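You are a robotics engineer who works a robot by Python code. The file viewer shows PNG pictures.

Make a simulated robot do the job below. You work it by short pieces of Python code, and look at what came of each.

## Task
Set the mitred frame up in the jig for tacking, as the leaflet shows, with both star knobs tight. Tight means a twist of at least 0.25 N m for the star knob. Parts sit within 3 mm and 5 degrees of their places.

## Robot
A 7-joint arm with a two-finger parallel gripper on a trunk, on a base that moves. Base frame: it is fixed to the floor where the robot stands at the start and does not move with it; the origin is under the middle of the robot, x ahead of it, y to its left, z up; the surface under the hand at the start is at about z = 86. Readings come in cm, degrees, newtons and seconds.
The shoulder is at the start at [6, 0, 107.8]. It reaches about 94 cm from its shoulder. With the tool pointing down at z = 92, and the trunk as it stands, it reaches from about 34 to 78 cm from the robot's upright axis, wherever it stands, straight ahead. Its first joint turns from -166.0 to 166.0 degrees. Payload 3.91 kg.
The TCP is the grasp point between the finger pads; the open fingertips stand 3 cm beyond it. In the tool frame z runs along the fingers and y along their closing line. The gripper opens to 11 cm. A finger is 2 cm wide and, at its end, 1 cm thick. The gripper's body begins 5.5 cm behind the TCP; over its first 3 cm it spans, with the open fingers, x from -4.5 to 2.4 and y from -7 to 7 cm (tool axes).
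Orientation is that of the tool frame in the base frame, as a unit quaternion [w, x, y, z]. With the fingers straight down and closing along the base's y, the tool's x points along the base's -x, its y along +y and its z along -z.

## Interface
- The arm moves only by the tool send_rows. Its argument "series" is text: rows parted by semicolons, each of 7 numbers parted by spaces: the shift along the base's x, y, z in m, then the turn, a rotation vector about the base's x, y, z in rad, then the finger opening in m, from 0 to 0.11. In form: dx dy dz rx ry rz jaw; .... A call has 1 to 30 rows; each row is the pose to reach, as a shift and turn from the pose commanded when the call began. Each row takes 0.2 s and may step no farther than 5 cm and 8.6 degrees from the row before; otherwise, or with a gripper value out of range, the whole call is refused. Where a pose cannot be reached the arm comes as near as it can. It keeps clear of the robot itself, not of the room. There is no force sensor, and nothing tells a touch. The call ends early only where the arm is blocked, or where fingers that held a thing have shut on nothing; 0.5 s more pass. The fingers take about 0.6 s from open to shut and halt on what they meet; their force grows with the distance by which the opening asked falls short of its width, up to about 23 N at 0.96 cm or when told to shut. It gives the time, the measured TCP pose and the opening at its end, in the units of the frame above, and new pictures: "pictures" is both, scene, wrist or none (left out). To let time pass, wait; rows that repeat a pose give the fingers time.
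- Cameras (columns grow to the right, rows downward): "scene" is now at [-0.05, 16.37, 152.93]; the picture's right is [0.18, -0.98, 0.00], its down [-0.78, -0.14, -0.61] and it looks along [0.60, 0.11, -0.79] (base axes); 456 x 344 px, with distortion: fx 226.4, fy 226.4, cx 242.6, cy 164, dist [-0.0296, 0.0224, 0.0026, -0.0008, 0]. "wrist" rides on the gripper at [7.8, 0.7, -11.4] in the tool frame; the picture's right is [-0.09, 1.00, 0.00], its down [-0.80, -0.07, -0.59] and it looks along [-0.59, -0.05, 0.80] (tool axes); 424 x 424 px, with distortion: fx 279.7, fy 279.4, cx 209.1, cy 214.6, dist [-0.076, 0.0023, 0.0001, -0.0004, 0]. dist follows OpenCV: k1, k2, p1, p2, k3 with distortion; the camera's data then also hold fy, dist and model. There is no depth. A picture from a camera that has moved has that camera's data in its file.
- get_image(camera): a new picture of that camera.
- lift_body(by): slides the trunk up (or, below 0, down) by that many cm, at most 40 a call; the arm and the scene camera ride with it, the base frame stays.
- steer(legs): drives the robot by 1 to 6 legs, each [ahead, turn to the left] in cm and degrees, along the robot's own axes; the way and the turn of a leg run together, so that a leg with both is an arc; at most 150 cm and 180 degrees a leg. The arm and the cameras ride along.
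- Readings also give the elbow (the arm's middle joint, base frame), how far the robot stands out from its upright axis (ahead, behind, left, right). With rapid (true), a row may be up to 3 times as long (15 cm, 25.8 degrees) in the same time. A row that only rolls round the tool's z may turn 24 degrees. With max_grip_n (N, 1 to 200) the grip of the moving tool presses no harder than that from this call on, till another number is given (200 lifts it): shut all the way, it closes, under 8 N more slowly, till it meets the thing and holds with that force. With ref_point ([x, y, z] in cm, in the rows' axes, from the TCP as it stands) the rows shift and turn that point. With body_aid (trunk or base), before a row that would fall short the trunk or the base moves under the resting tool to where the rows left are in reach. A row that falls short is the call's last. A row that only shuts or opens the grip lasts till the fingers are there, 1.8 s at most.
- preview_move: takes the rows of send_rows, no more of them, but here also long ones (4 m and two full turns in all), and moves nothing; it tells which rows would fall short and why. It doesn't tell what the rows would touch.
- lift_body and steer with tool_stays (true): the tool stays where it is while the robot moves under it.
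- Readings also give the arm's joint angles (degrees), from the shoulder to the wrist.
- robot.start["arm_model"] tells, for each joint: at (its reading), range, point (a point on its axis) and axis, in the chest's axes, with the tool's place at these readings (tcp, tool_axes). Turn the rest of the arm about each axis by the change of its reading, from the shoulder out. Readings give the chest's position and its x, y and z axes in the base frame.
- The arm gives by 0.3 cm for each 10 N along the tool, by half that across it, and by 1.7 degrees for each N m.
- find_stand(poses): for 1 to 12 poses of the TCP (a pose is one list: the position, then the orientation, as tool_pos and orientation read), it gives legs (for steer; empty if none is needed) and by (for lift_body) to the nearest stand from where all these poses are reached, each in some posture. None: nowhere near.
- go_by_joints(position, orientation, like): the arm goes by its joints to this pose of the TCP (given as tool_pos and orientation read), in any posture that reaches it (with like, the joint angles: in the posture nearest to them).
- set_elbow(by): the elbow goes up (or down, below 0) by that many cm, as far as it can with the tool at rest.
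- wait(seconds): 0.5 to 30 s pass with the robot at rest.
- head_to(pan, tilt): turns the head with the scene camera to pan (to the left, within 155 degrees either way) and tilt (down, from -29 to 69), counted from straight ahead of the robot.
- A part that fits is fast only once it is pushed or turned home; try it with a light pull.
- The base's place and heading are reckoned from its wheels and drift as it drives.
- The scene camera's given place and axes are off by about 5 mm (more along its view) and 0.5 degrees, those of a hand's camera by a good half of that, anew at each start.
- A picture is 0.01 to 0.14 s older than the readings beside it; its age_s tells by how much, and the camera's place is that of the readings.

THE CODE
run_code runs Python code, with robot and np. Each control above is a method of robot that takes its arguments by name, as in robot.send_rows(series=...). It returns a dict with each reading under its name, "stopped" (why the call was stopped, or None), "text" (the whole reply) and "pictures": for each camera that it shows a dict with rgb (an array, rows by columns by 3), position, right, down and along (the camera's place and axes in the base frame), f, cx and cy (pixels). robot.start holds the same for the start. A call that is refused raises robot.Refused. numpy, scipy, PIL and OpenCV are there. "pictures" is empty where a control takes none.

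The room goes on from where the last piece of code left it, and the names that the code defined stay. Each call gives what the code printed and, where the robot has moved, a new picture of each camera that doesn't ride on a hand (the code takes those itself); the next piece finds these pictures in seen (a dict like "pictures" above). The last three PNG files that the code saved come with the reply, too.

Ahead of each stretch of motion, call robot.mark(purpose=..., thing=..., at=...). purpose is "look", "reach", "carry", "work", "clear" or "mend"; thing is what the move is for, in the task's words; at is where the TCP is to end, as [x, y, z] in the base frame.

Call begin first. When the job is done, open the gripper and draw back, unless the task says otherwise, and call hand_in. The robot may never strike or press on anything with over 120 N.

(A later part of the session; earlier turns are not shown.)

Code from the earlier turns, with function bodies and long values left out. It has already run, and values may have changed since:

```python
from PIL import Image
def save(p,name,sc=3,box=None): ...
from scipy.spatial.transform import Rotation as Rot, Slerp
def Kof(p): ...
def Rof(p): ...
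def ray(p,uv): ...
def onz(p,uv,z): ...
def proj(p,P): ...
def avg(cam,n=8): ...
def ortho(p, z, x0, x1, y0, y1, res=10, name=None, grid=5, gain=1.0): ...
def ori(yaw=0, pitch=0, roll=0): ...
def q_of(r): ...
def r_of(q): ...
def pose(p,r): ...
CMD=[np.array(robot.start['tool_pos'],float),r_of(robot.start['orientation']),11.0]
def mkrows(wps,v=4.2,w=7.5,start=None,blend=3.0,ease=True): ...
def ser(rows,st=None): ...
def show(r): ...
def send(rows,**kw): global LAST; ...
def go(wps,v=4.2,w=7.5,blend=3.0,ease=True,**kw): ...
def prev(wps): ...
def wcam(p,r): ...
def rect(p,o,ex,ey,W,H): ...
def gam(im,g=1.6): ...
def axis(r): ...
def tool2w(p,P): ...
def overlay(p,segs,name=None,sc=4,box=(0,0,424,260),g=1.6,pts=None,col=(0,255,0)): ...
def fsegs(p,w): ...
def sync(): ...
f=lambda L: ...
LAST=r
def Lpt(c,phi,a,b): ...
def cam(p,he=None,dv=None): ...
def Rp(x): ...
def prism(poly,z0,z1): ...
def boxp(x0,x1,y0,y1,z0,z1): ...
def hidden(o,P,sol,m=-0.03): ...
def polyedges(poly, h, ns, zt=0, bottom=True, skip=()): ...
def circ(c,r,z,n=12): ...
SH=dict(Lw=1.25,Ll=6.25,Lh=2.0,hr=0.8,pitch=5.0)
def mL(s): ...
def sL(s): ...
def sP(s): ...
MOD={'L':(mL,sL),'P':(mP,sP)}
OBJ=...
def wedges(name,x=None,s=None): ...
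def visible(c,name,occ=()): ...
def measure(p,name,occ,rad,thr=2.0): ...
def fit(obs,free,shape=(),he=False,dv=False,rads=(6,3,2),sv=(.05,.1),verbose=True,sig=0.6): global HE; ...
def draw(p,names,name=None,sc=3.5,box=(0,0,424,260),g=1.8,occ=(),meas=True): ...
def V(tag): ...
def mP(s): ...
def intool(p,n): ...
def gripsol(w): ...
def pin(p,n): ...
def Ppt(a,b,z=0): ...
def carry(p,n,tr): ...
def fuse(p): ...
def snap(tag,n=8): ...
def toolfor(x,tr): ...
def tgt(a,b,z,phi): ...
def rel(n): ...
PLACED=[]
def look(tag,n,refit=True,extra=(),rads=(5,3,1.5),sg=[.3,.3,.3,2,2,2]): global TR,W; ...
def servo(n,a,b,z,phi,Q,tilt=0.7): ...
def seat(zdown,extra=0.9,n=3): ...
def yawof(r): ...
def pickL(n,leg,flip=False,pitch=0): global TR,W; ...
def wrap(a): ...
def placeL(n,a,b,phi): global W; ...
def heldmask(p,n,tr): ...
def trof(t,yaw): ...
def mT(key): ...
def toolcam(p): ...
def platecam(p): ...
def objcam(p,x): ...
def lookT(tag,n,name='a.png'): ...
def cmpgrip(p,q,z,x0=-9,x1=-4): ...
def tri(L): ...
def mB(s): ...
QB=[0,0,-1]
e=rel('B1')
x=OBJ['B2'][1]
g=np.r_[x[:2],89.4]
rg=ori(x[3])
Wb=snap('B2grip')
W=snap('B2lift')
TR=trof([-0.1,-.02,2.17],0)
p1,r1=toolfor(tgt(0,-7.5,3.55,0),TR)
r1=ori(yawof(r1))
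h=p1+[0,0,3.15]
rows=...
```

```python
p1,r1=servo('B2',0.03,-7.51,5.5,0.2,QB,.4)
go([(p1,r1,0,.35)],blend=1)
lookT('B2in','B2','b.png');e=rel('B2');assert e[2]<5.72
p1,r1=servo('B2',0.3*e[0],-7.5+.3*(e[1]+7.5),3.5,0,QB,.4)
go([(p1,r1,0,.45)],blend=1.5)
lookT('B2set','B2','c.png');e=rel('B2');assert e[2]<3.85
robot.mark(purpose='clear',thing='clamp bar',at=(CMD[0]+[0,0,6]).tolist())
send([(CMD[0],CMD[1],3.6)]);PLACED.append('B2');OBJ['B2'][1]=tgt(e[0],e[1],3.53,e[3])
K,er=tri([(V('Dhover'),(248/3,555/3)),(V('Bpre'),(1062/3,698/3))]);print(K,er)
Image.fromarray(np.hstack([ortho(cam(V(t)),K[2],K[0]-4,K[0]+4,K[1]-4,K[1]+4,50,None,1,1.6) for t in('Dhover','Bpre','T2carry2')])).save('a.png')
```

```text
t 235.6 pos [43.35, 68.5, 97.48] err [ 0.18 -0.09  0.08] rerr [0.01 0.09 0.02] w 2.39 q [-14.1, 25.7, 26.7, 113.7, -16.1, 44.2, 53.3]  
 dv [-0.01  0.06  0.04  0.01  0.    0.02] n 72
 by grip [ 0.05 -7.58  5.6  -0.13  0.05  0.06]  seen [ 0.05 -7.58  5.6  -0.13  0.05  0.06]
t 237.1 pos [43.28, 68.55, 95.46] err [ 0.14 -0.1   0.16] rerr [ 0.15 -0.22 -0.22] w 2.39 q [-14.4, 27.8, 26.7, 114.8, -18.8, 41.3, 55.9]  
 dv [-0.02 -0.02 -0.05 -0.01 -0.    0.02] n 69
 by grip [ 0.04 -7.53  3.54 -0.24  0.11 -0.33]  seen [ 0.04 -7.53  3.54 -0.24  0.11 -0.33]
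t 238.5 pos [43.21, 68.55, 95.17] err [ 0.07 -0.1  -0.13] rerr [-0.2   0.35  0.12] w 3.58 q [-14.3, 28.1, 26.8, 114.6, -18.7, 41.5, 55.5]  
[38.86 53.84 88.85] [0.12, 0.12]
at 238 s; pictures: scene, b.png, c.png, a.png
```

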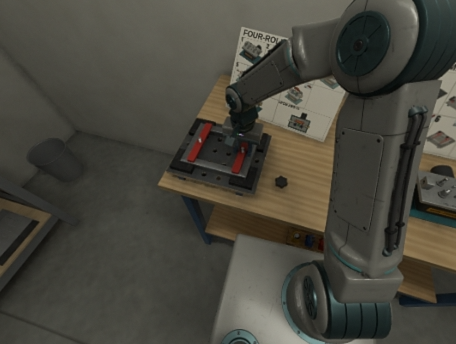

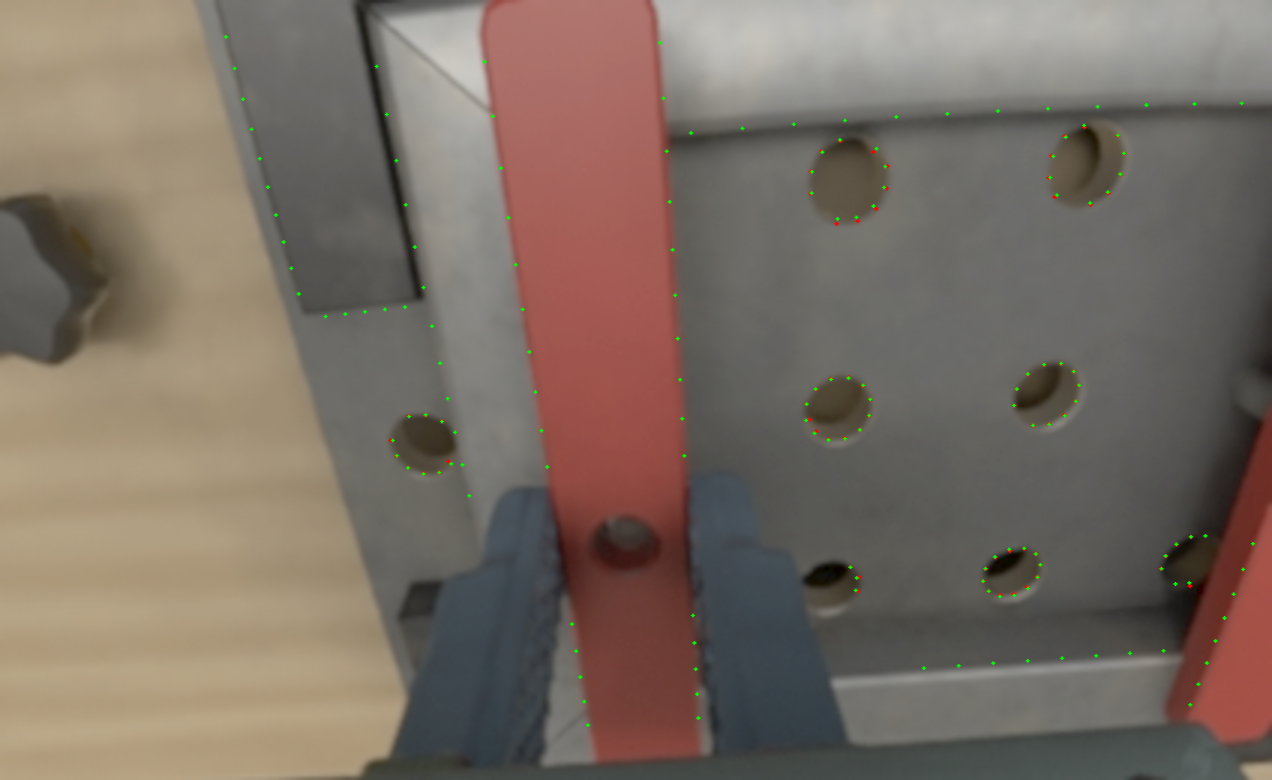

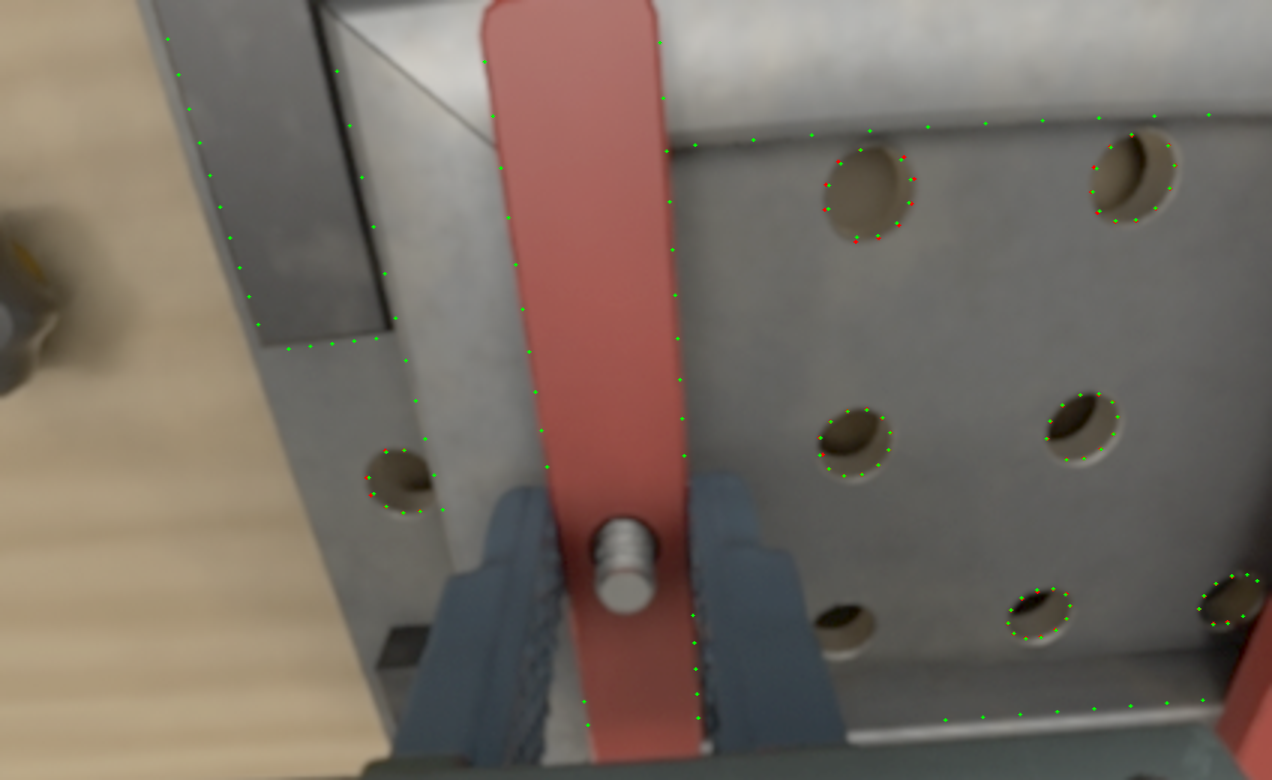

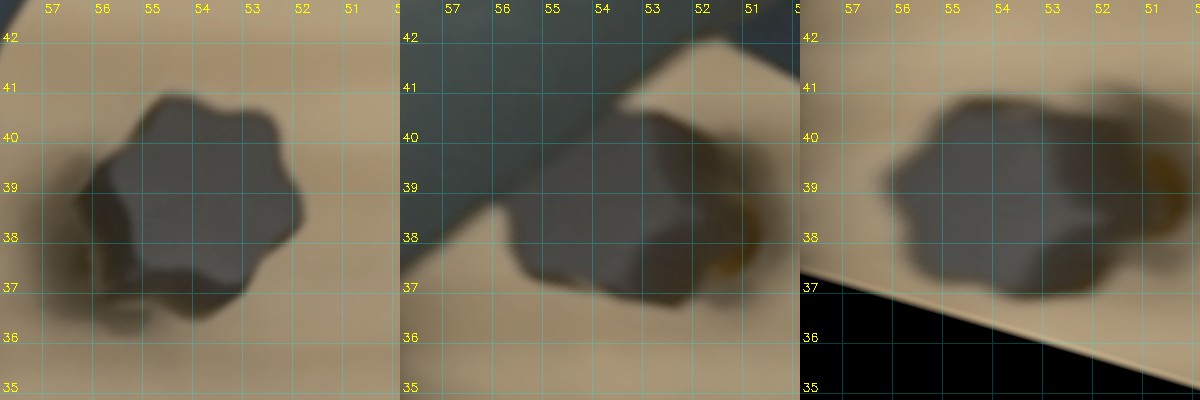

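```python
SH.update(Kr=1.98,Ka=0.2,Kt=1.72)
def mK(s):
    th=np.arange(72)*2*np.pi/72;E=[]
    for R,z,sg in((s['Kr'],-.25,-1),(s['Kt'],0,1)):
        r=R+s['Ka']*np.cos(6*th);dr=-6*s['Ka']*np.sin(6*th);c,sn=np.cos(th),np.sin(th)
        t=np.c_[dr*c-r*sn,dr*sn+r*c];t/=np.linalg.norm(t,axis=1)[:,None];o=0*th
        E.append(np.c_[r*c,r*sn,o+z,t,o,3*sg*t[:,1],-3*sg*t[:,0],o])
    return np.vstack(E)
MOD['K']=(mK,lambda s:[prism([(1.5*np.cos(a),1.5*np.sin(a)) for a in np.arange(6)*np.pi/3],-2.7,-.3)])
OBJ['K1']=['K',np.array([38.87,53.8,89.0,19,0,0])]
g=np.array([38.87,53.8,90.3]);rg=ori(79)
robot.mark(purpose='reach',thing='star knob',at=g.tolist())
go([(CMD[0]+[0,0,1.5],None,3.6,1.4),(CMD[0]+[0,0,4.5],None,4,2.4),((40,57,99.5),ori(62),5.6),(g+[0,0,6],rg,5.6)],w=8.3)
W=snap('K1pre');fit([(W,['P'],PLACED)],{},dv=True,rads=(4,2),sv=(.04,.06),verbose=False)
fit([(W,['K1'],[])]+[(V(t),['K1'],[]) for t in('Dhover','Din','B2hov','Apre')],{'K1':[1,1,1,10,0,0]},shape=['Kr','Ka','Kt'],rads=(4,3,2))
draw(W,['K1'],'a.png',3);ortho(objcam(W,OBJ['K1'][1]),0,-3.5,3.5,-3.5,3.5,110,'b.png',.5,1.8);draw(V('Dhover'),['K1'],'c.png',8,(40,140,130,220));
```

```text
t 241.7 pos [38.99, 53.59, 96.37] err [ 0.12 -0.21  0.07] rerr [ 0.32 -0.03 -0.03] w 5.36 q [20.1, 15.5, 45.4, 136.0, -19.3, 34.5, -34.1]  
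K1pre/K1 n64 0.19 | Dhover/K1 n67 0.11 | Din/K1 n68 0.22 | B2hov/K1 n35 0.11 | Apre/K1 n32 1.22
K1 [38.89 53.88 89.15 18.37  0.    0.  ] sd [0.01 0.01 0.02 0.32]
{'Kr': 1.962, 'Ka': 0.165, 'Kt': 1.747} [0.01 0.01 0.01]
at 242 s; pictures: scene, a.png, b.png, c.png
```

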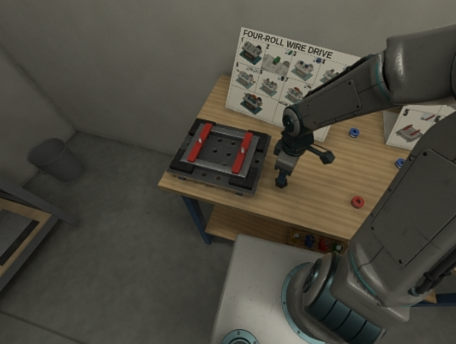

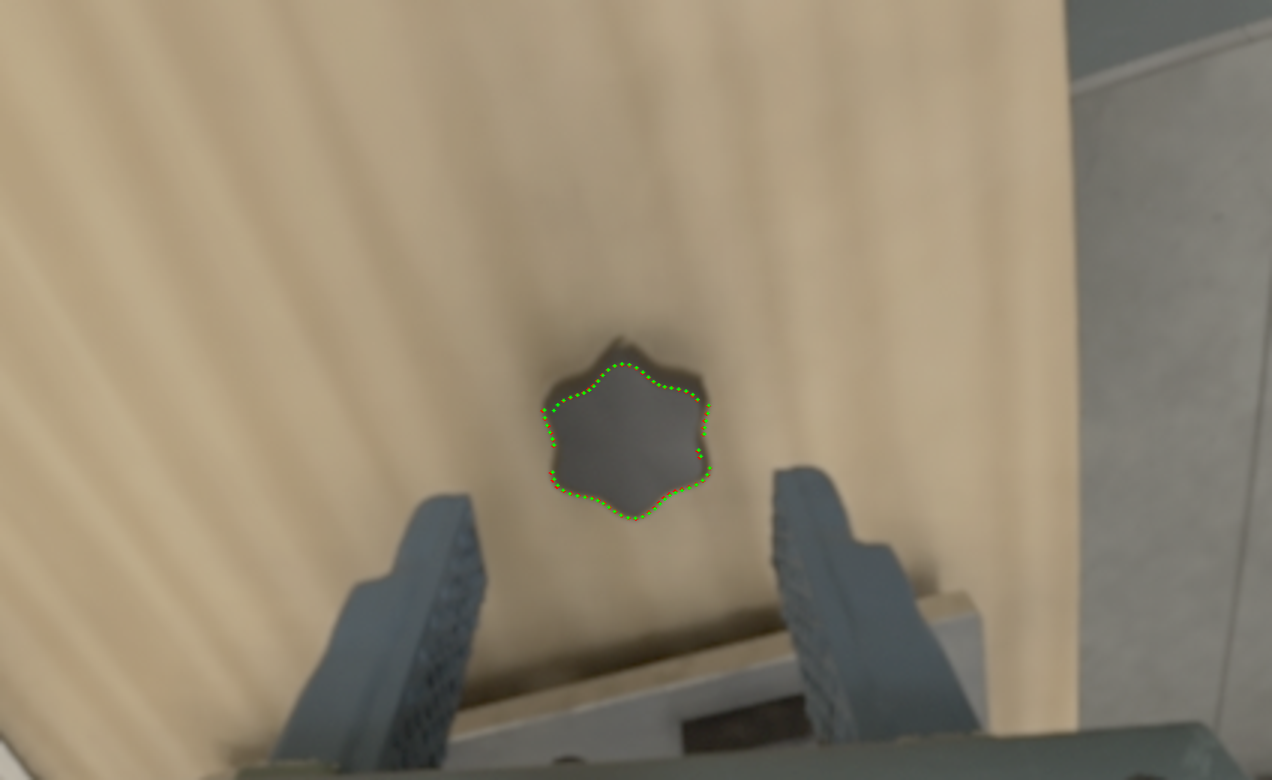

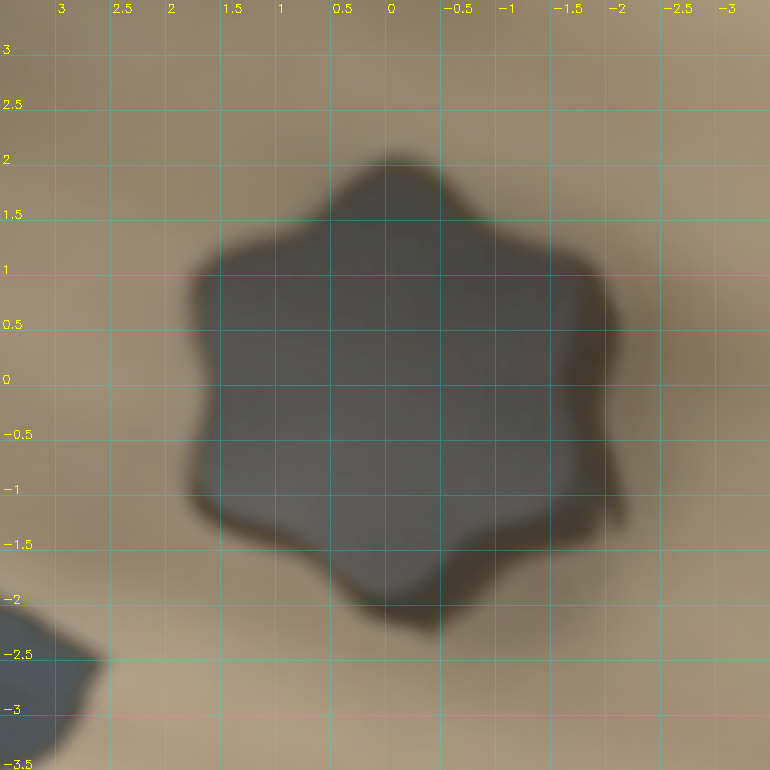

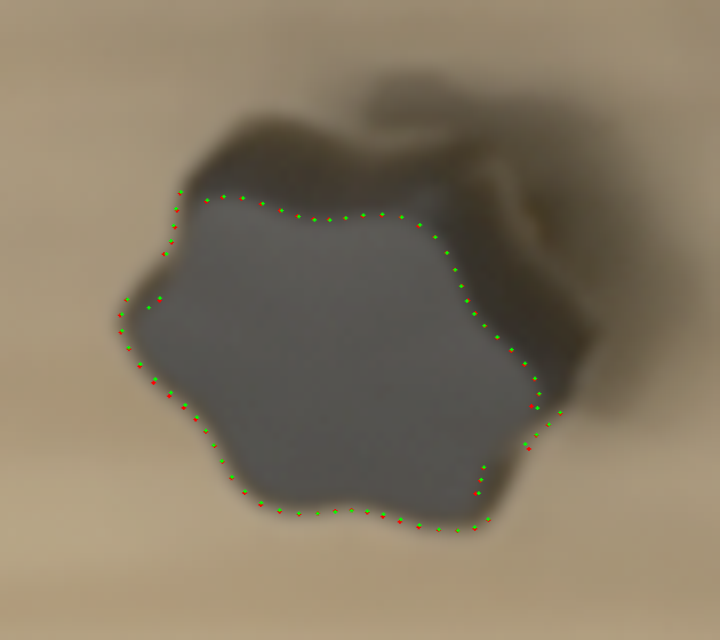

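```python
def pickK(n,psi):
    global TR,Wb
    x=OBJ[n][1];x[3]+=60*np.round((psi-x[3])/60);g=np.r_[x[:2],90.25];rg=ori(x[3])
    go([(g+[-.05,0,2.5],rg,5.3,2.0),(g+[-.05,0,0],rg,5.3,0.8)])
    W=snap(n+'at');fit([(W,[n],[])],{n:[1,1,.03,3,0,0]},rads=(5,3,1.5),verbose=False);t,_=pin(W,n)
    if abs(t[0])>.12:
        go([(CMD[0]+CMD[1].apply([t[0],t[1],0])*.9,None,5.3)],blend=1)
    send([(CMD[0],CMD[1],0)])
    Wb=snap(n+'grip');fit([(Wb,[n],[])],{n:[1,1,.03,3,0,0]},rads=(5,3,1.5));TR=pin(Wb,n)
pickK('K1',79);draw(Wb,['K1'],'b.png',6,(140,120,290,250))
p1,r1=toolfor(tgt(0,7.5,5.14+2.8+.6,200),TR);r1=ori(yawof(r1));print(p1,yawof(r1))
rows=mkrows([(CMD[0]+[0,0,4],None,0,2.2),((39.5,58,101),ori(105),0,3.6),(p1+[0,-1.5,2.2],ori(195),0,3.6),(p1+[0,0,.9],r1,0,1.4),(p1,r1,0,.6)],w=8.3,blend=3)
print(len(rows),robot.preview_move(series=ser(rows))['text'])
```

```text
t 243.4 pos [38.82, 53.94, 90.22] err [-0.02  0.06 -0.03] rerr [ 0.16 -0.02 -0.06] w 5.36 q [8.7, 24.6, 34.0, 137.7, -32.8, 25.1, -20.9]  
in tool [-0.   -0.06  1.05] [-0.12  0.16 -0.06]
t 244.4 pos [38.85, 53.93, 90.38] err [0.01 0.05 0.13] rerr [ 0.16 -0.02 -0.06] w 4.1 q [8.9, 24.5, 34.1, 137.7, -32.6, 25.3, -21.1]  
K1grip/K1 n43 0.14
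K1 [38.87 54.03 89.16 78.67  0.    0.  ] sd [0.01 0.02 0.03 0.58]
in tool [-0.11 -0.01  1.18] [ 0.34  0.09 -0.07]
[43.08 83.59 99.39] -158.88656411756264
21 every row is in reach
at 244 s; pictures: scene, b.png
```

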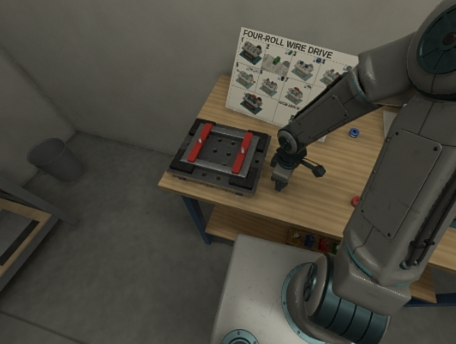

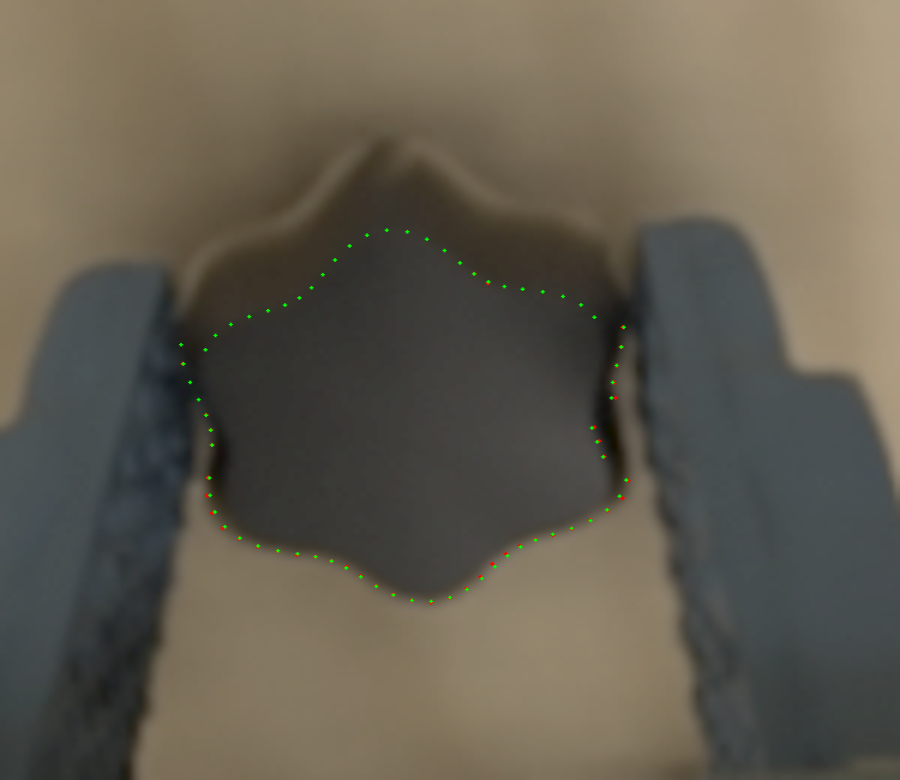

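```python
TR=trof([-.07,-.01,1.12],0.3)
robot.mark(purpose='carry',thing='star knob',at=(p1-[0,0,1]).tolist())
send(rows)
def lookK(tag,n,name='a.png'):
    look(tag,n,sg=[.2,.2,.2,10,.01,.01]);draw(W,[n,'P']+PLACED,name,3)
lookK('K1hov','K1')
```

```text
t 248.9 pos [43.08, 83.57, 99.41] err [-0.   -0.02  0.02] rerr [0.18 0.27 0.2 ] w 4.1 q [-9.7, 52.2, 63.2, 89.2, -48.5, 69.5, -115.1]  
 shift in hand [-0.04  0.01  0.02] [-0.    0.   -0.32]
 dv [ 0.01 -0.05 -0.05 -0.01 -0.01  0.01] n 89
 by grip [   0.04    7.45    8.59 -159.85    0.14    0.2 ]  seen [  -0.      7.42    8.56 -159.53    0.14    0.2 ]
at 249 s; pictures: scene, a.png
```

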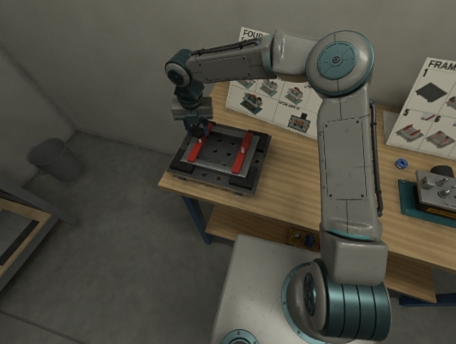

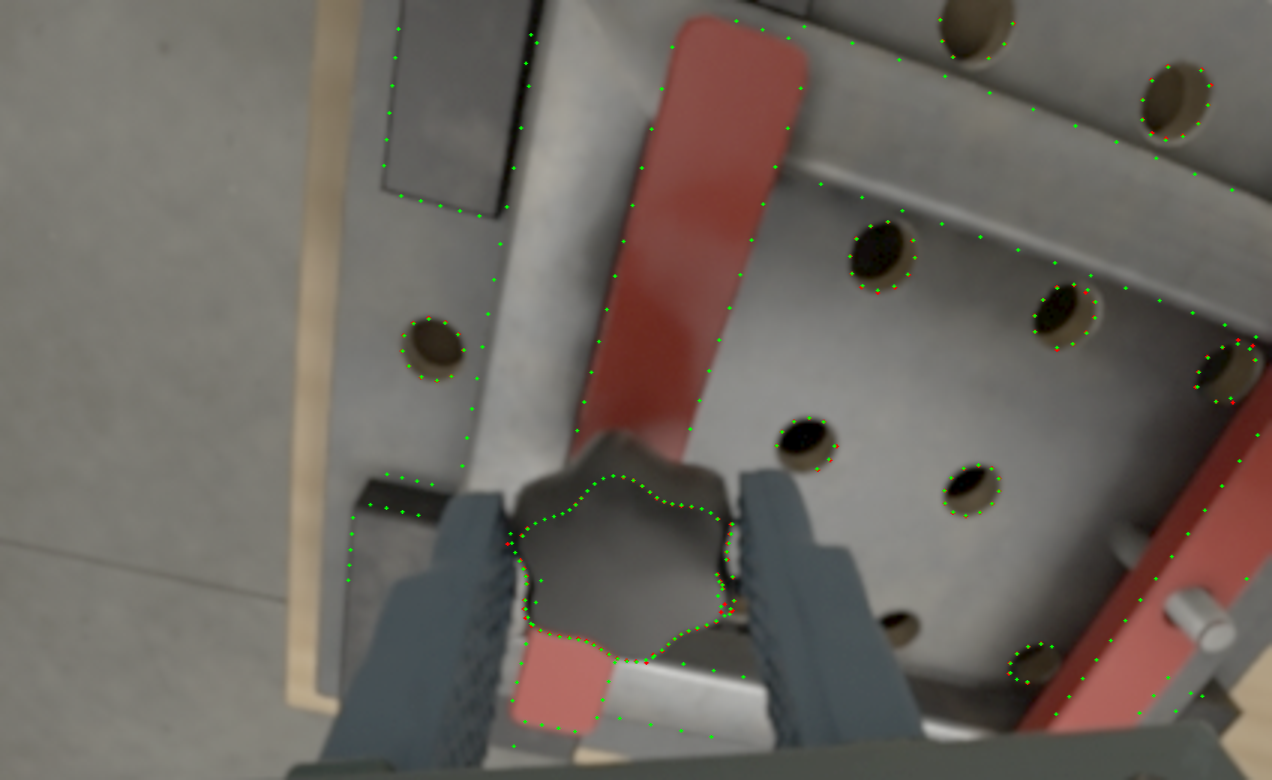

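```python
TR=trof([-.09,0,1.13],0.3)
QK=[0,0,-2.6]
p1,r1=servo('K1',0.0,7.48,7.35,200.15,QK,.6)
go([(p1,r1,0,.3)],blend=1)
lookK('K1on','K1')
```

```text
t 250.1 pos [43.06, 83.51, 98.19] err [-0.   -0.13  0.02] rerr [-0.12 -0.03  0.09] w 4.1 q [-10.4, 52.9, 62.2, 89.6, -49.3, 68.6, -114.4]  
 shift in hand [-0.03 -0.    0.01] [-0.    0.   -0.28]
 dv [-0.07  0.01 -0.03 -0.01  0.01 -0.03] n 87
 by grip [  -0.03    7.46    7.36 -159.96   -0.24   -0.04]  seen [  -0.06    7.45    7.35 -159.69   -0.24   -0.04]
at 250 s; pictures: scene, a.png
```

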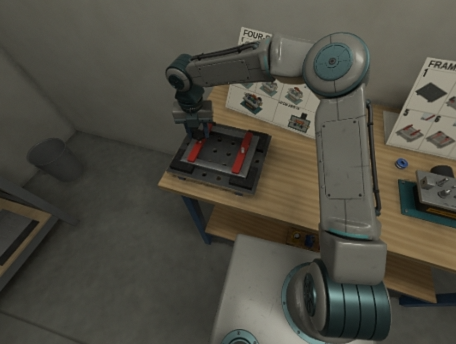

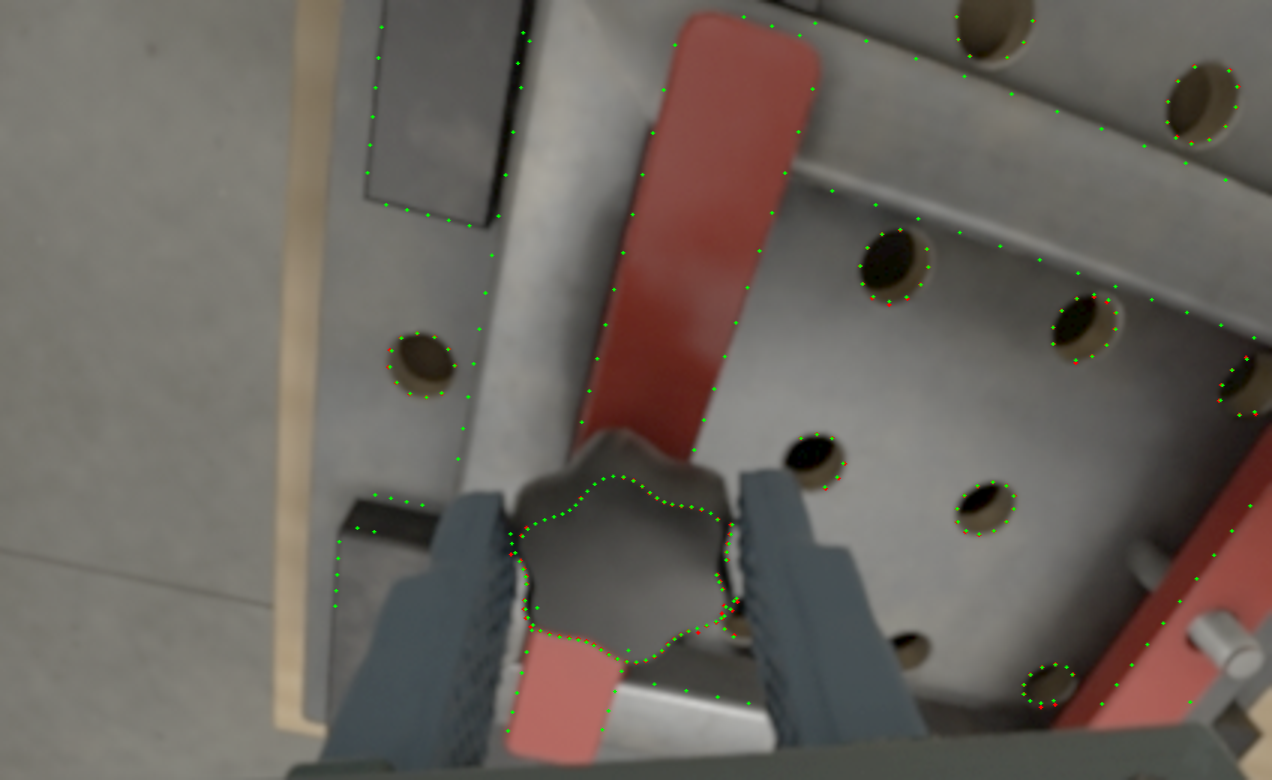

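```python
go([(CMD[0]+[.02,.02,-.6],None,0,.25)],blend=1)
lookK('K1on2','K1')
```

```text
t 250.9 pos [43.11, 83.46, 98.16] err [ 0.03 -0.2   0.59] rerr [-0.01 -0.01  0.09] w 4.1 q [-10.5, 53.1, 62.0, 89.5, -49.5, 68.4, -114.4]  
 shift in hand [-0.02 -0.    0.03] [-0.    0.   -0.21]
 dv [-0.08  0.08 -0.07  0.02  0.02 -0.  ] n 85
 by grip [  -0.01    7.48    7.21 -159.94   -0.15   -0.06]  seen [  -0.03    7.48    7.17 -159.73   -0.15   -0.06]
at 251 s; pictures: scene, a.png
```

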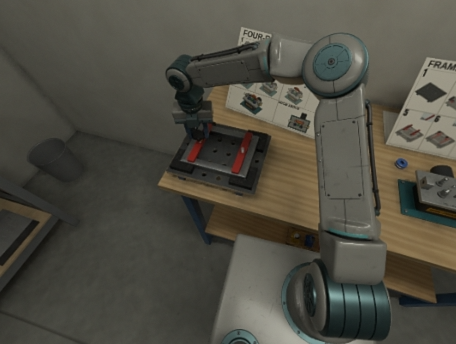

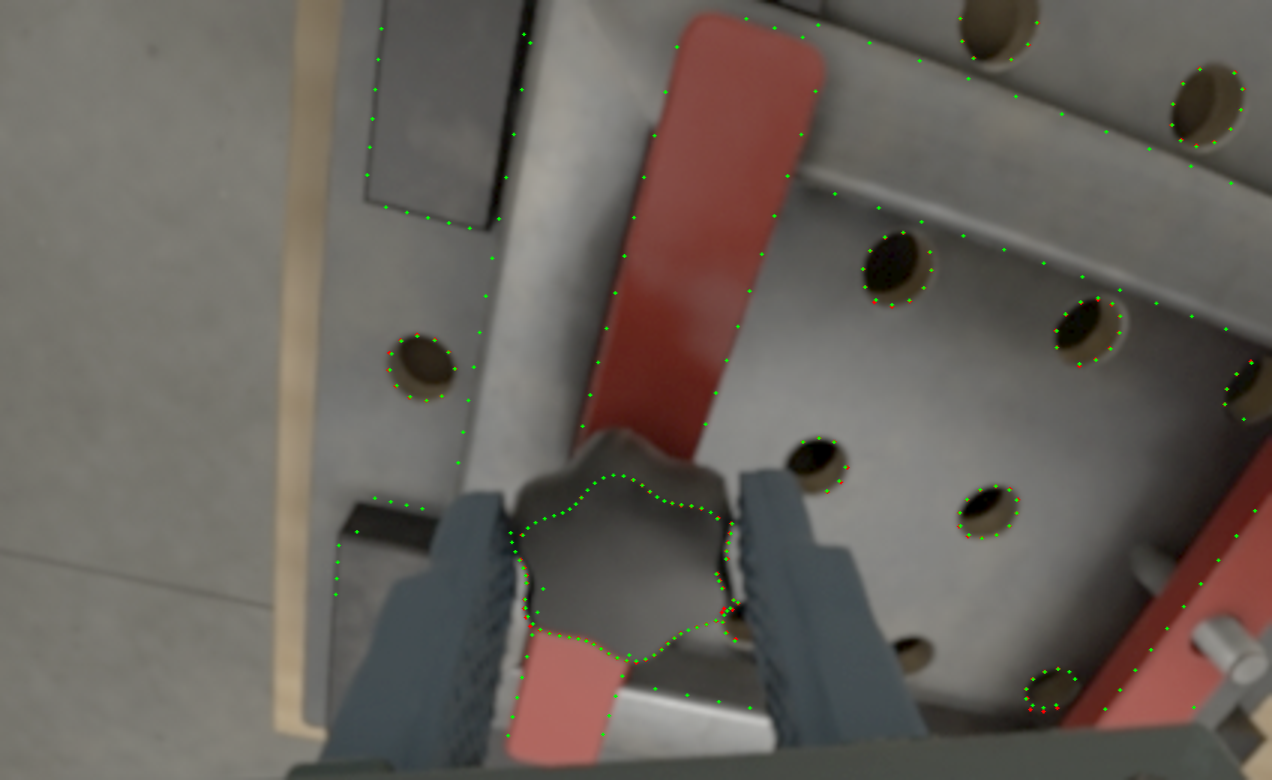

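```python
def twist(deg,dz=0,step=22,jaw=0,dxy=(0,0),first_dz=0,**kw):
    p0,r0=CMD[0].copy(),CMD[1];t=np.r_[TR[0][:2],0];c=p0+r0.apply(t)
    n=int(np.ceil(abs(deg)/step+(.8 if abs(deg)>60 else 0)));w=np.ones(n)
    if abs(deg)>60: w[0]=w[-1]=.6
    s=np.cumsum(w)/w.sum();rows=[]
    for f in s:
        r=Rot.from_euler('z',deg*f,degrees=True)*r0
        rows.append((c-r.apply(t)+np.array([dxy[0],dxy[1],first_dz+dz*f]),r,jaw))
    try: return send(rows,**kw)
    except robot.Refused as ex:
        print('refused:',str(ex)[:90]);return send(rows,rapid=True,**kw)
print(np.degrees((CMD[1]*ori(yawof(CMD[1])).inv()).as_rotvec()))
robot.mark(purpose='work',thing='star knob',at=Ppt(0,7.5,7.5).tolist())
twist(-140,-.08,first_dz=.15)
lookK('K1t1','K1')
```

```text
[-0.08 -0.12  0.  ]
t 252.9 pos [42.86, 83.55, 98.0] err [-0.1   0.    0.36] rerr [-0.1   0.05  0.32] w 4.1 q [-25.8, 40.5, 33.0, 90.0, -24.8, 57.1, 9.1]  
 shift in hand [ 0.02 -0.01  0.01] [0.   0.   0.16]
 dv [ 0.12  0.02  0.05 -0.01 -0.02  0.06] n 45
 by grip [ 0.05  7.55  7.15 60.36 -0.1   0.17]  seen [ 0.05  7.53  7.13 60.2  -0.1   0.17]
at 253 s; pictures: scene, a.png
```

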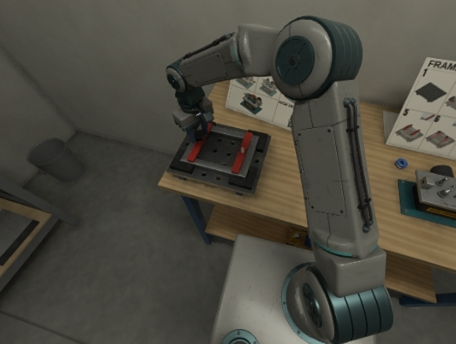

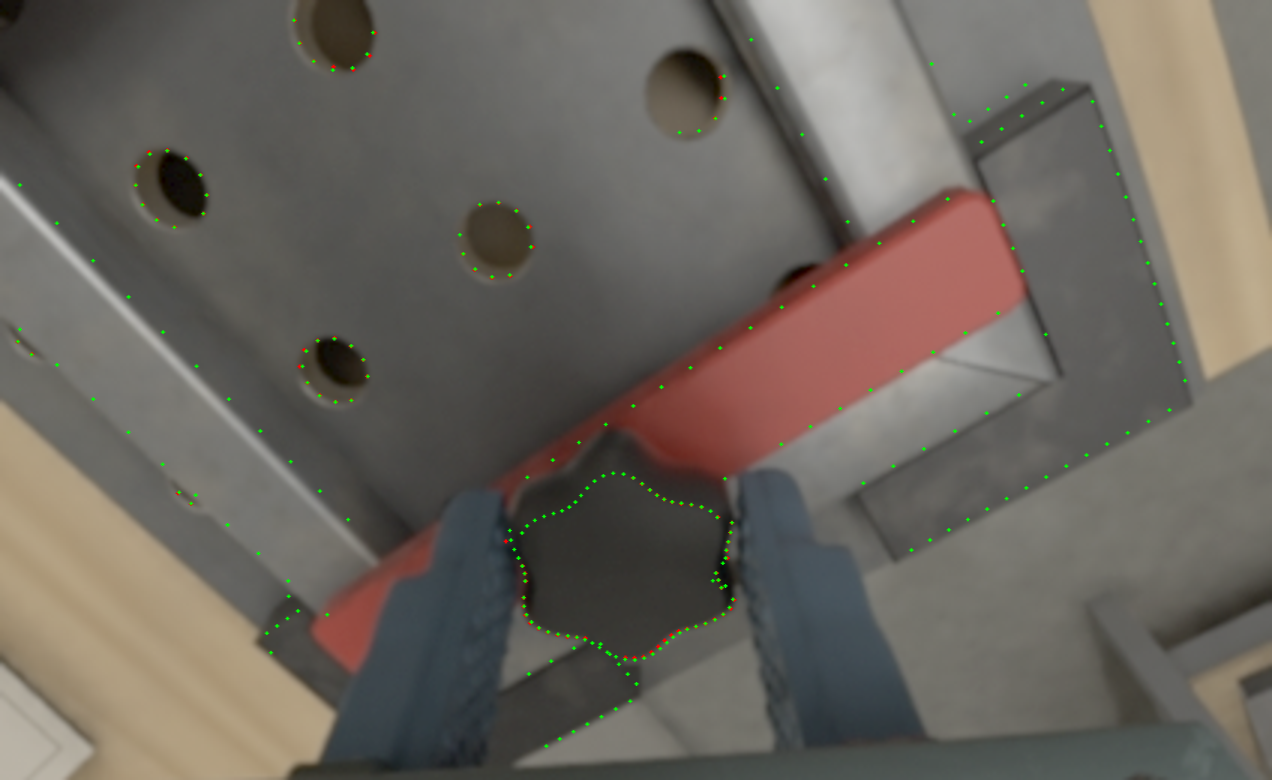

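```python
twist(-156,-.06)
lookK('K1t2','K1');print(LAST['text'])
```

```text
t 254.8 pos [43.02, 83.62, 97.95] err [ 0.01 -0.1   0.37] rerr [ 0.24 -0.05  0.43] w 4.1 q [-51.0, 36.5, -4.2, 90.0, 3.2, 53.4, 144.6]  
 shift in hand [ 0.06 -0.01 -0.07] [ 0.   -0.   -0.33]
 dv [-0.01 -0.04 -0.02  0.   -0.    0.03] n 38
 by grip [  0.05   7.47   7.09 -95.57   0.26  -0.17]  seen [  0.04   7.52   7.16 -95.24   0.26  -0.17]
time: 254.8
tool_pos: [43.02, 83.62, 97.95]
orientation: [-0.001, 0.734, 0.679, 0.003]
width: 4.1
joint angles: [-51.0, 36.5, -4.2, 90.0, 3.2, 53.4, 144.6]
elbow: [23.71, 60.01, 136.15]
joints allow a turn about the tool's z of: [70.0, -360.0]
trunk travel left (down, up): [-52.3, 8.7]
robot x, y, heading: [3.12, 38.88, 4.4]
stands out: [49.3, 25.0, 51.9, 25.8]
chest position: [2.93, 38.8, 107.71]
chest axes: [[0.997, 0.0771, 0.0005], [-0.0771, 0.997, 0.0], [-0.0005, -0.0001, 1.0]]
head pan, tilt: [14.0, 56.0]
at 255 s; pictures: scene, a.png
```

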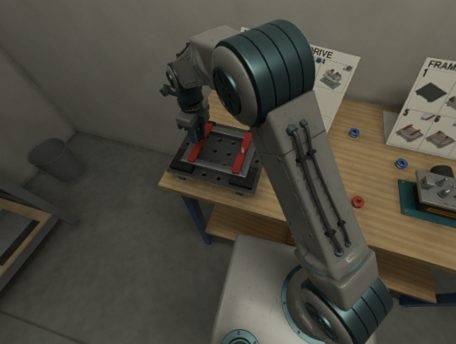

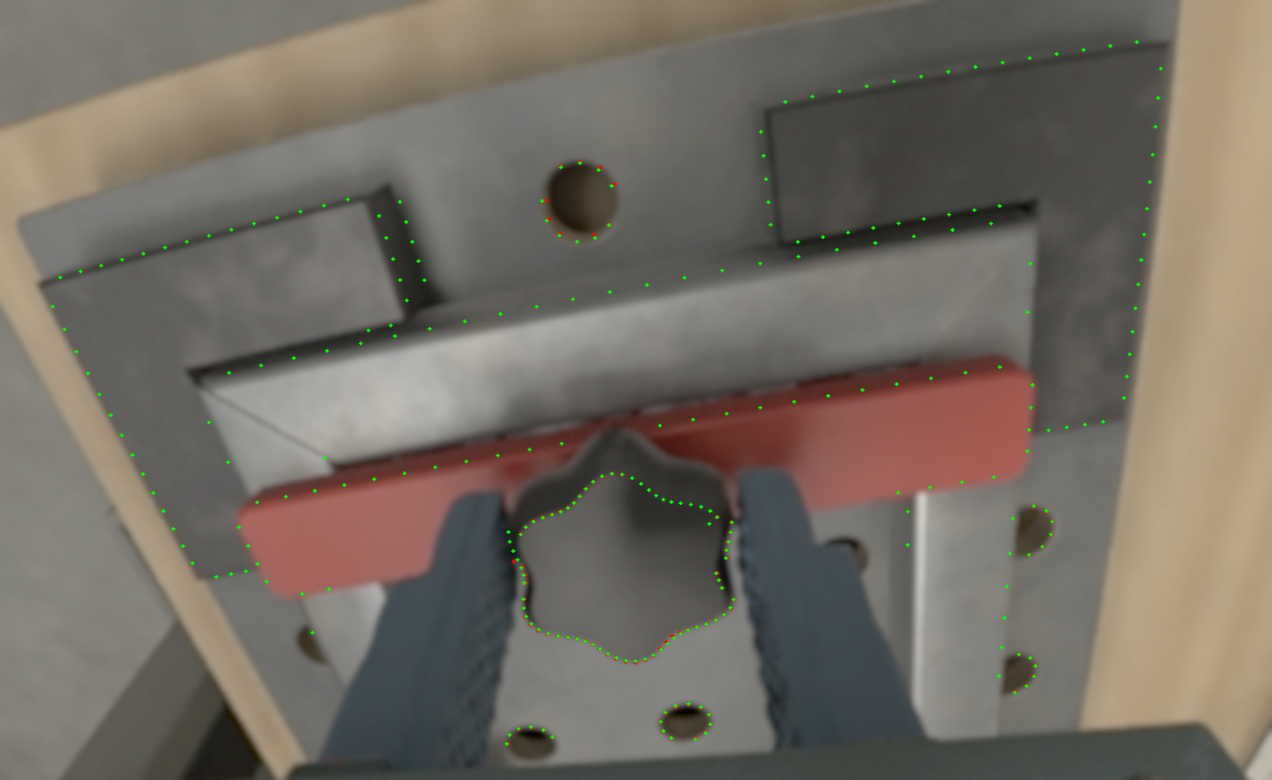

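```python
go([(CMD[0]+[0,0,.75],None,0,.3)],blend=1)
lookK('K1pull','K1')
S5=avg('scene',8);save(gam(S5['rgb'],1.5),'b.png',10,(170,105,260,185))
```

```text
t 255.5 pos [43.02, 83.62, 97.96] err [ 0.01 -0.1  -0.37] rerr [ 0.24 -0.05  0.43] w 4.1 q [-51.0, 36.1, -4.3, 90.3, 3.2, 53.3, 144.6]  
 shift in hand [ 0.06 -0.01 -0.07] [ 0.   -0.   -0.26]
 dv [-0.04 -0.05 -0.02  0.   -0.01 -0.01] n 38
 by grip [  0.02   7.45   7.09 -95.64   0.27  -0.17]  seen [  0.01   7.51   7.16 -95.38   0.27  -0.17]
at 256 s; pictures: scene, a.png, b.png
```

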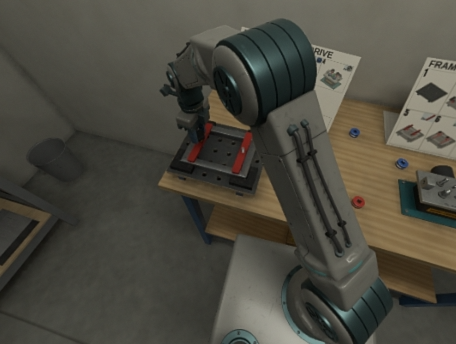

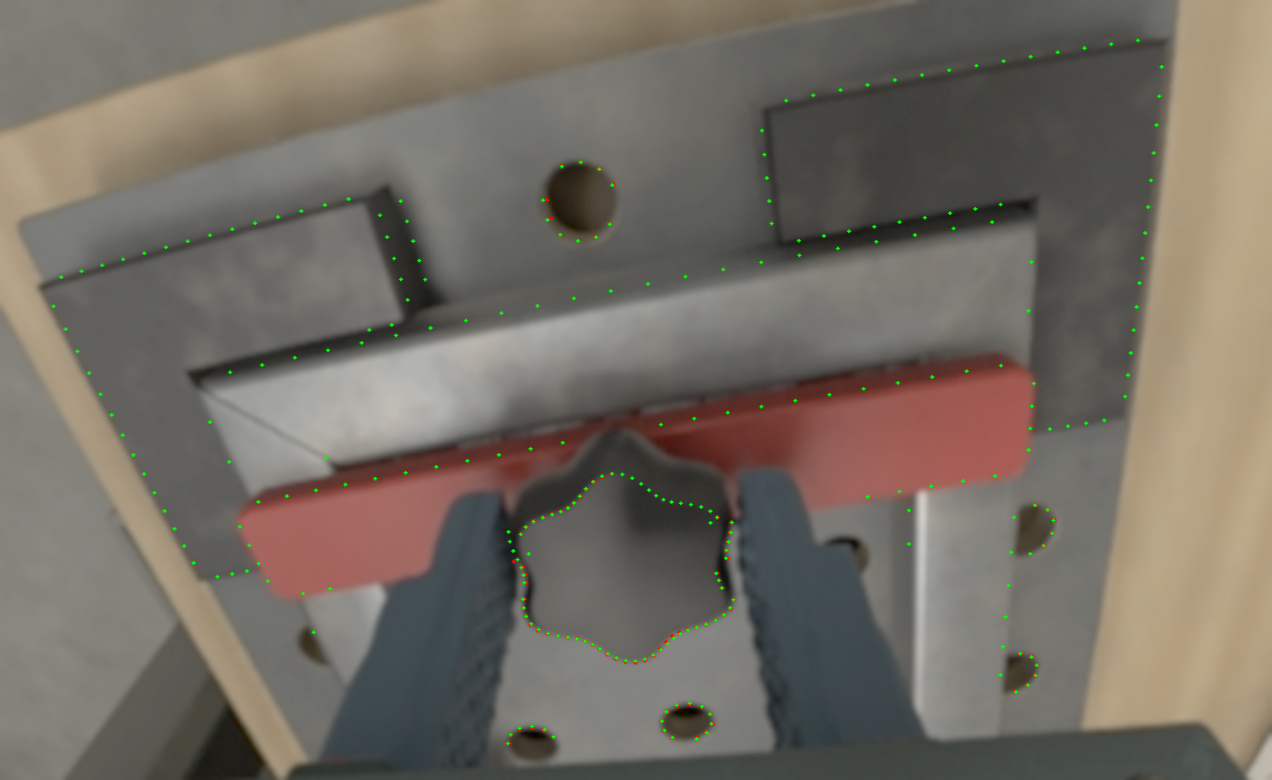

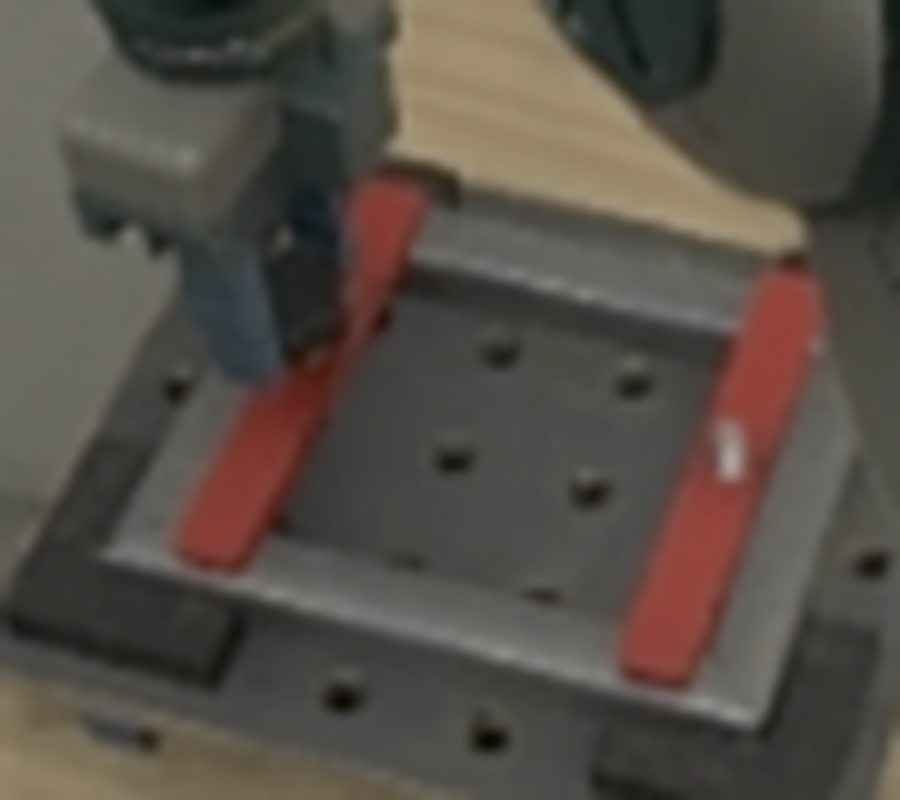

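```python
LOG=[]
def cycle(n,back,fwd,jaw=3.6,pitch=.125,step=23):
    global TR
    z=cam(W)['tp'][2]
    p=CMD[0].copy();p[2]=z-.06
    send([(p,CMD[1],5.4)])
    t=TR;TR=(np.array([0,0,TR[0][2]]),TR[1])
    twist(back,0,23.5,5.4)
    send([(CMD[0],CMD[1],jaw)])
    TR=t;look(n+'g',n,sg=[.2,.2,.1,10,.01,.01]);t2,_=intool(W,n);TR=(np.array([t2[0],0,TR[0][2]]),TR[1])
    twist(-fwd,-pitch*fwd/360,step,jaw)
    lookK(n+'t',n);e=rel(n);LOG.append((n,fwd,e[2]))
cycle('K1',300,330)
```

```text
t 256.5 pos [42.96, 83.61, 97.93] err [-0.05 -0.11  0.09] rerr [ 0.24 -0.05  0.27] w 5.42 q [-51.1, 36.3, -4.3, 90.3, 3.3, 53.2, 144.6]  
t 259.7 pos [43.01, 83.74, 98.07] err [0.   0.02 0.23] rerr [-0.23 -0.06  0.29] w 5.42 q [-10.4, 53.3, 62.5, 89.6, -50.1, 68.8, -118.1]  
t 260.6 pos [43.19, 83.57, 98.01] err [ 0.18 -0.15  0.17] rerr [-0.26  0.05  0.18] w 4.14 q [-10.5, 53.3, 62.4, 89.6, -50.0, 68.8, -118.1]  
 shift in hand [-0.    0.    0.08] [-0.    0.   -0.38]
 dv [-0.05 -0.04 -0.01 -0.01 -0.   -0.04] n 88
 by grip [   0.01    7.49    7.17 -155.88   -0.37   -0.11]  seen [   0.      7.48    7.09 -155.49   -0.37   -0.11]
t 264.3 pos [43.0, 83.62, 97.8] err [ 0.02 -0.13  0.08] rerr [ 0.06 -0.21 -0.19] w 4.14 q [-58.9, 37.2, -15.6, 90.0, 11.3, 54.1, 169.3]  
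 shift in hand [0.04 0.01 0.02] [ 0.   -0.   -0.04]
 dv [-0.02 -0.02 -0.   -0.01  0.    0.  ] n 76
 by grip [  -0.      7.47    7.01 -126.21    0.01   -0.34]  seen [   0.03    7.49    6.99 -126.17    0.01   -0.34]
at 264 s; pictures: scene, a.png
```

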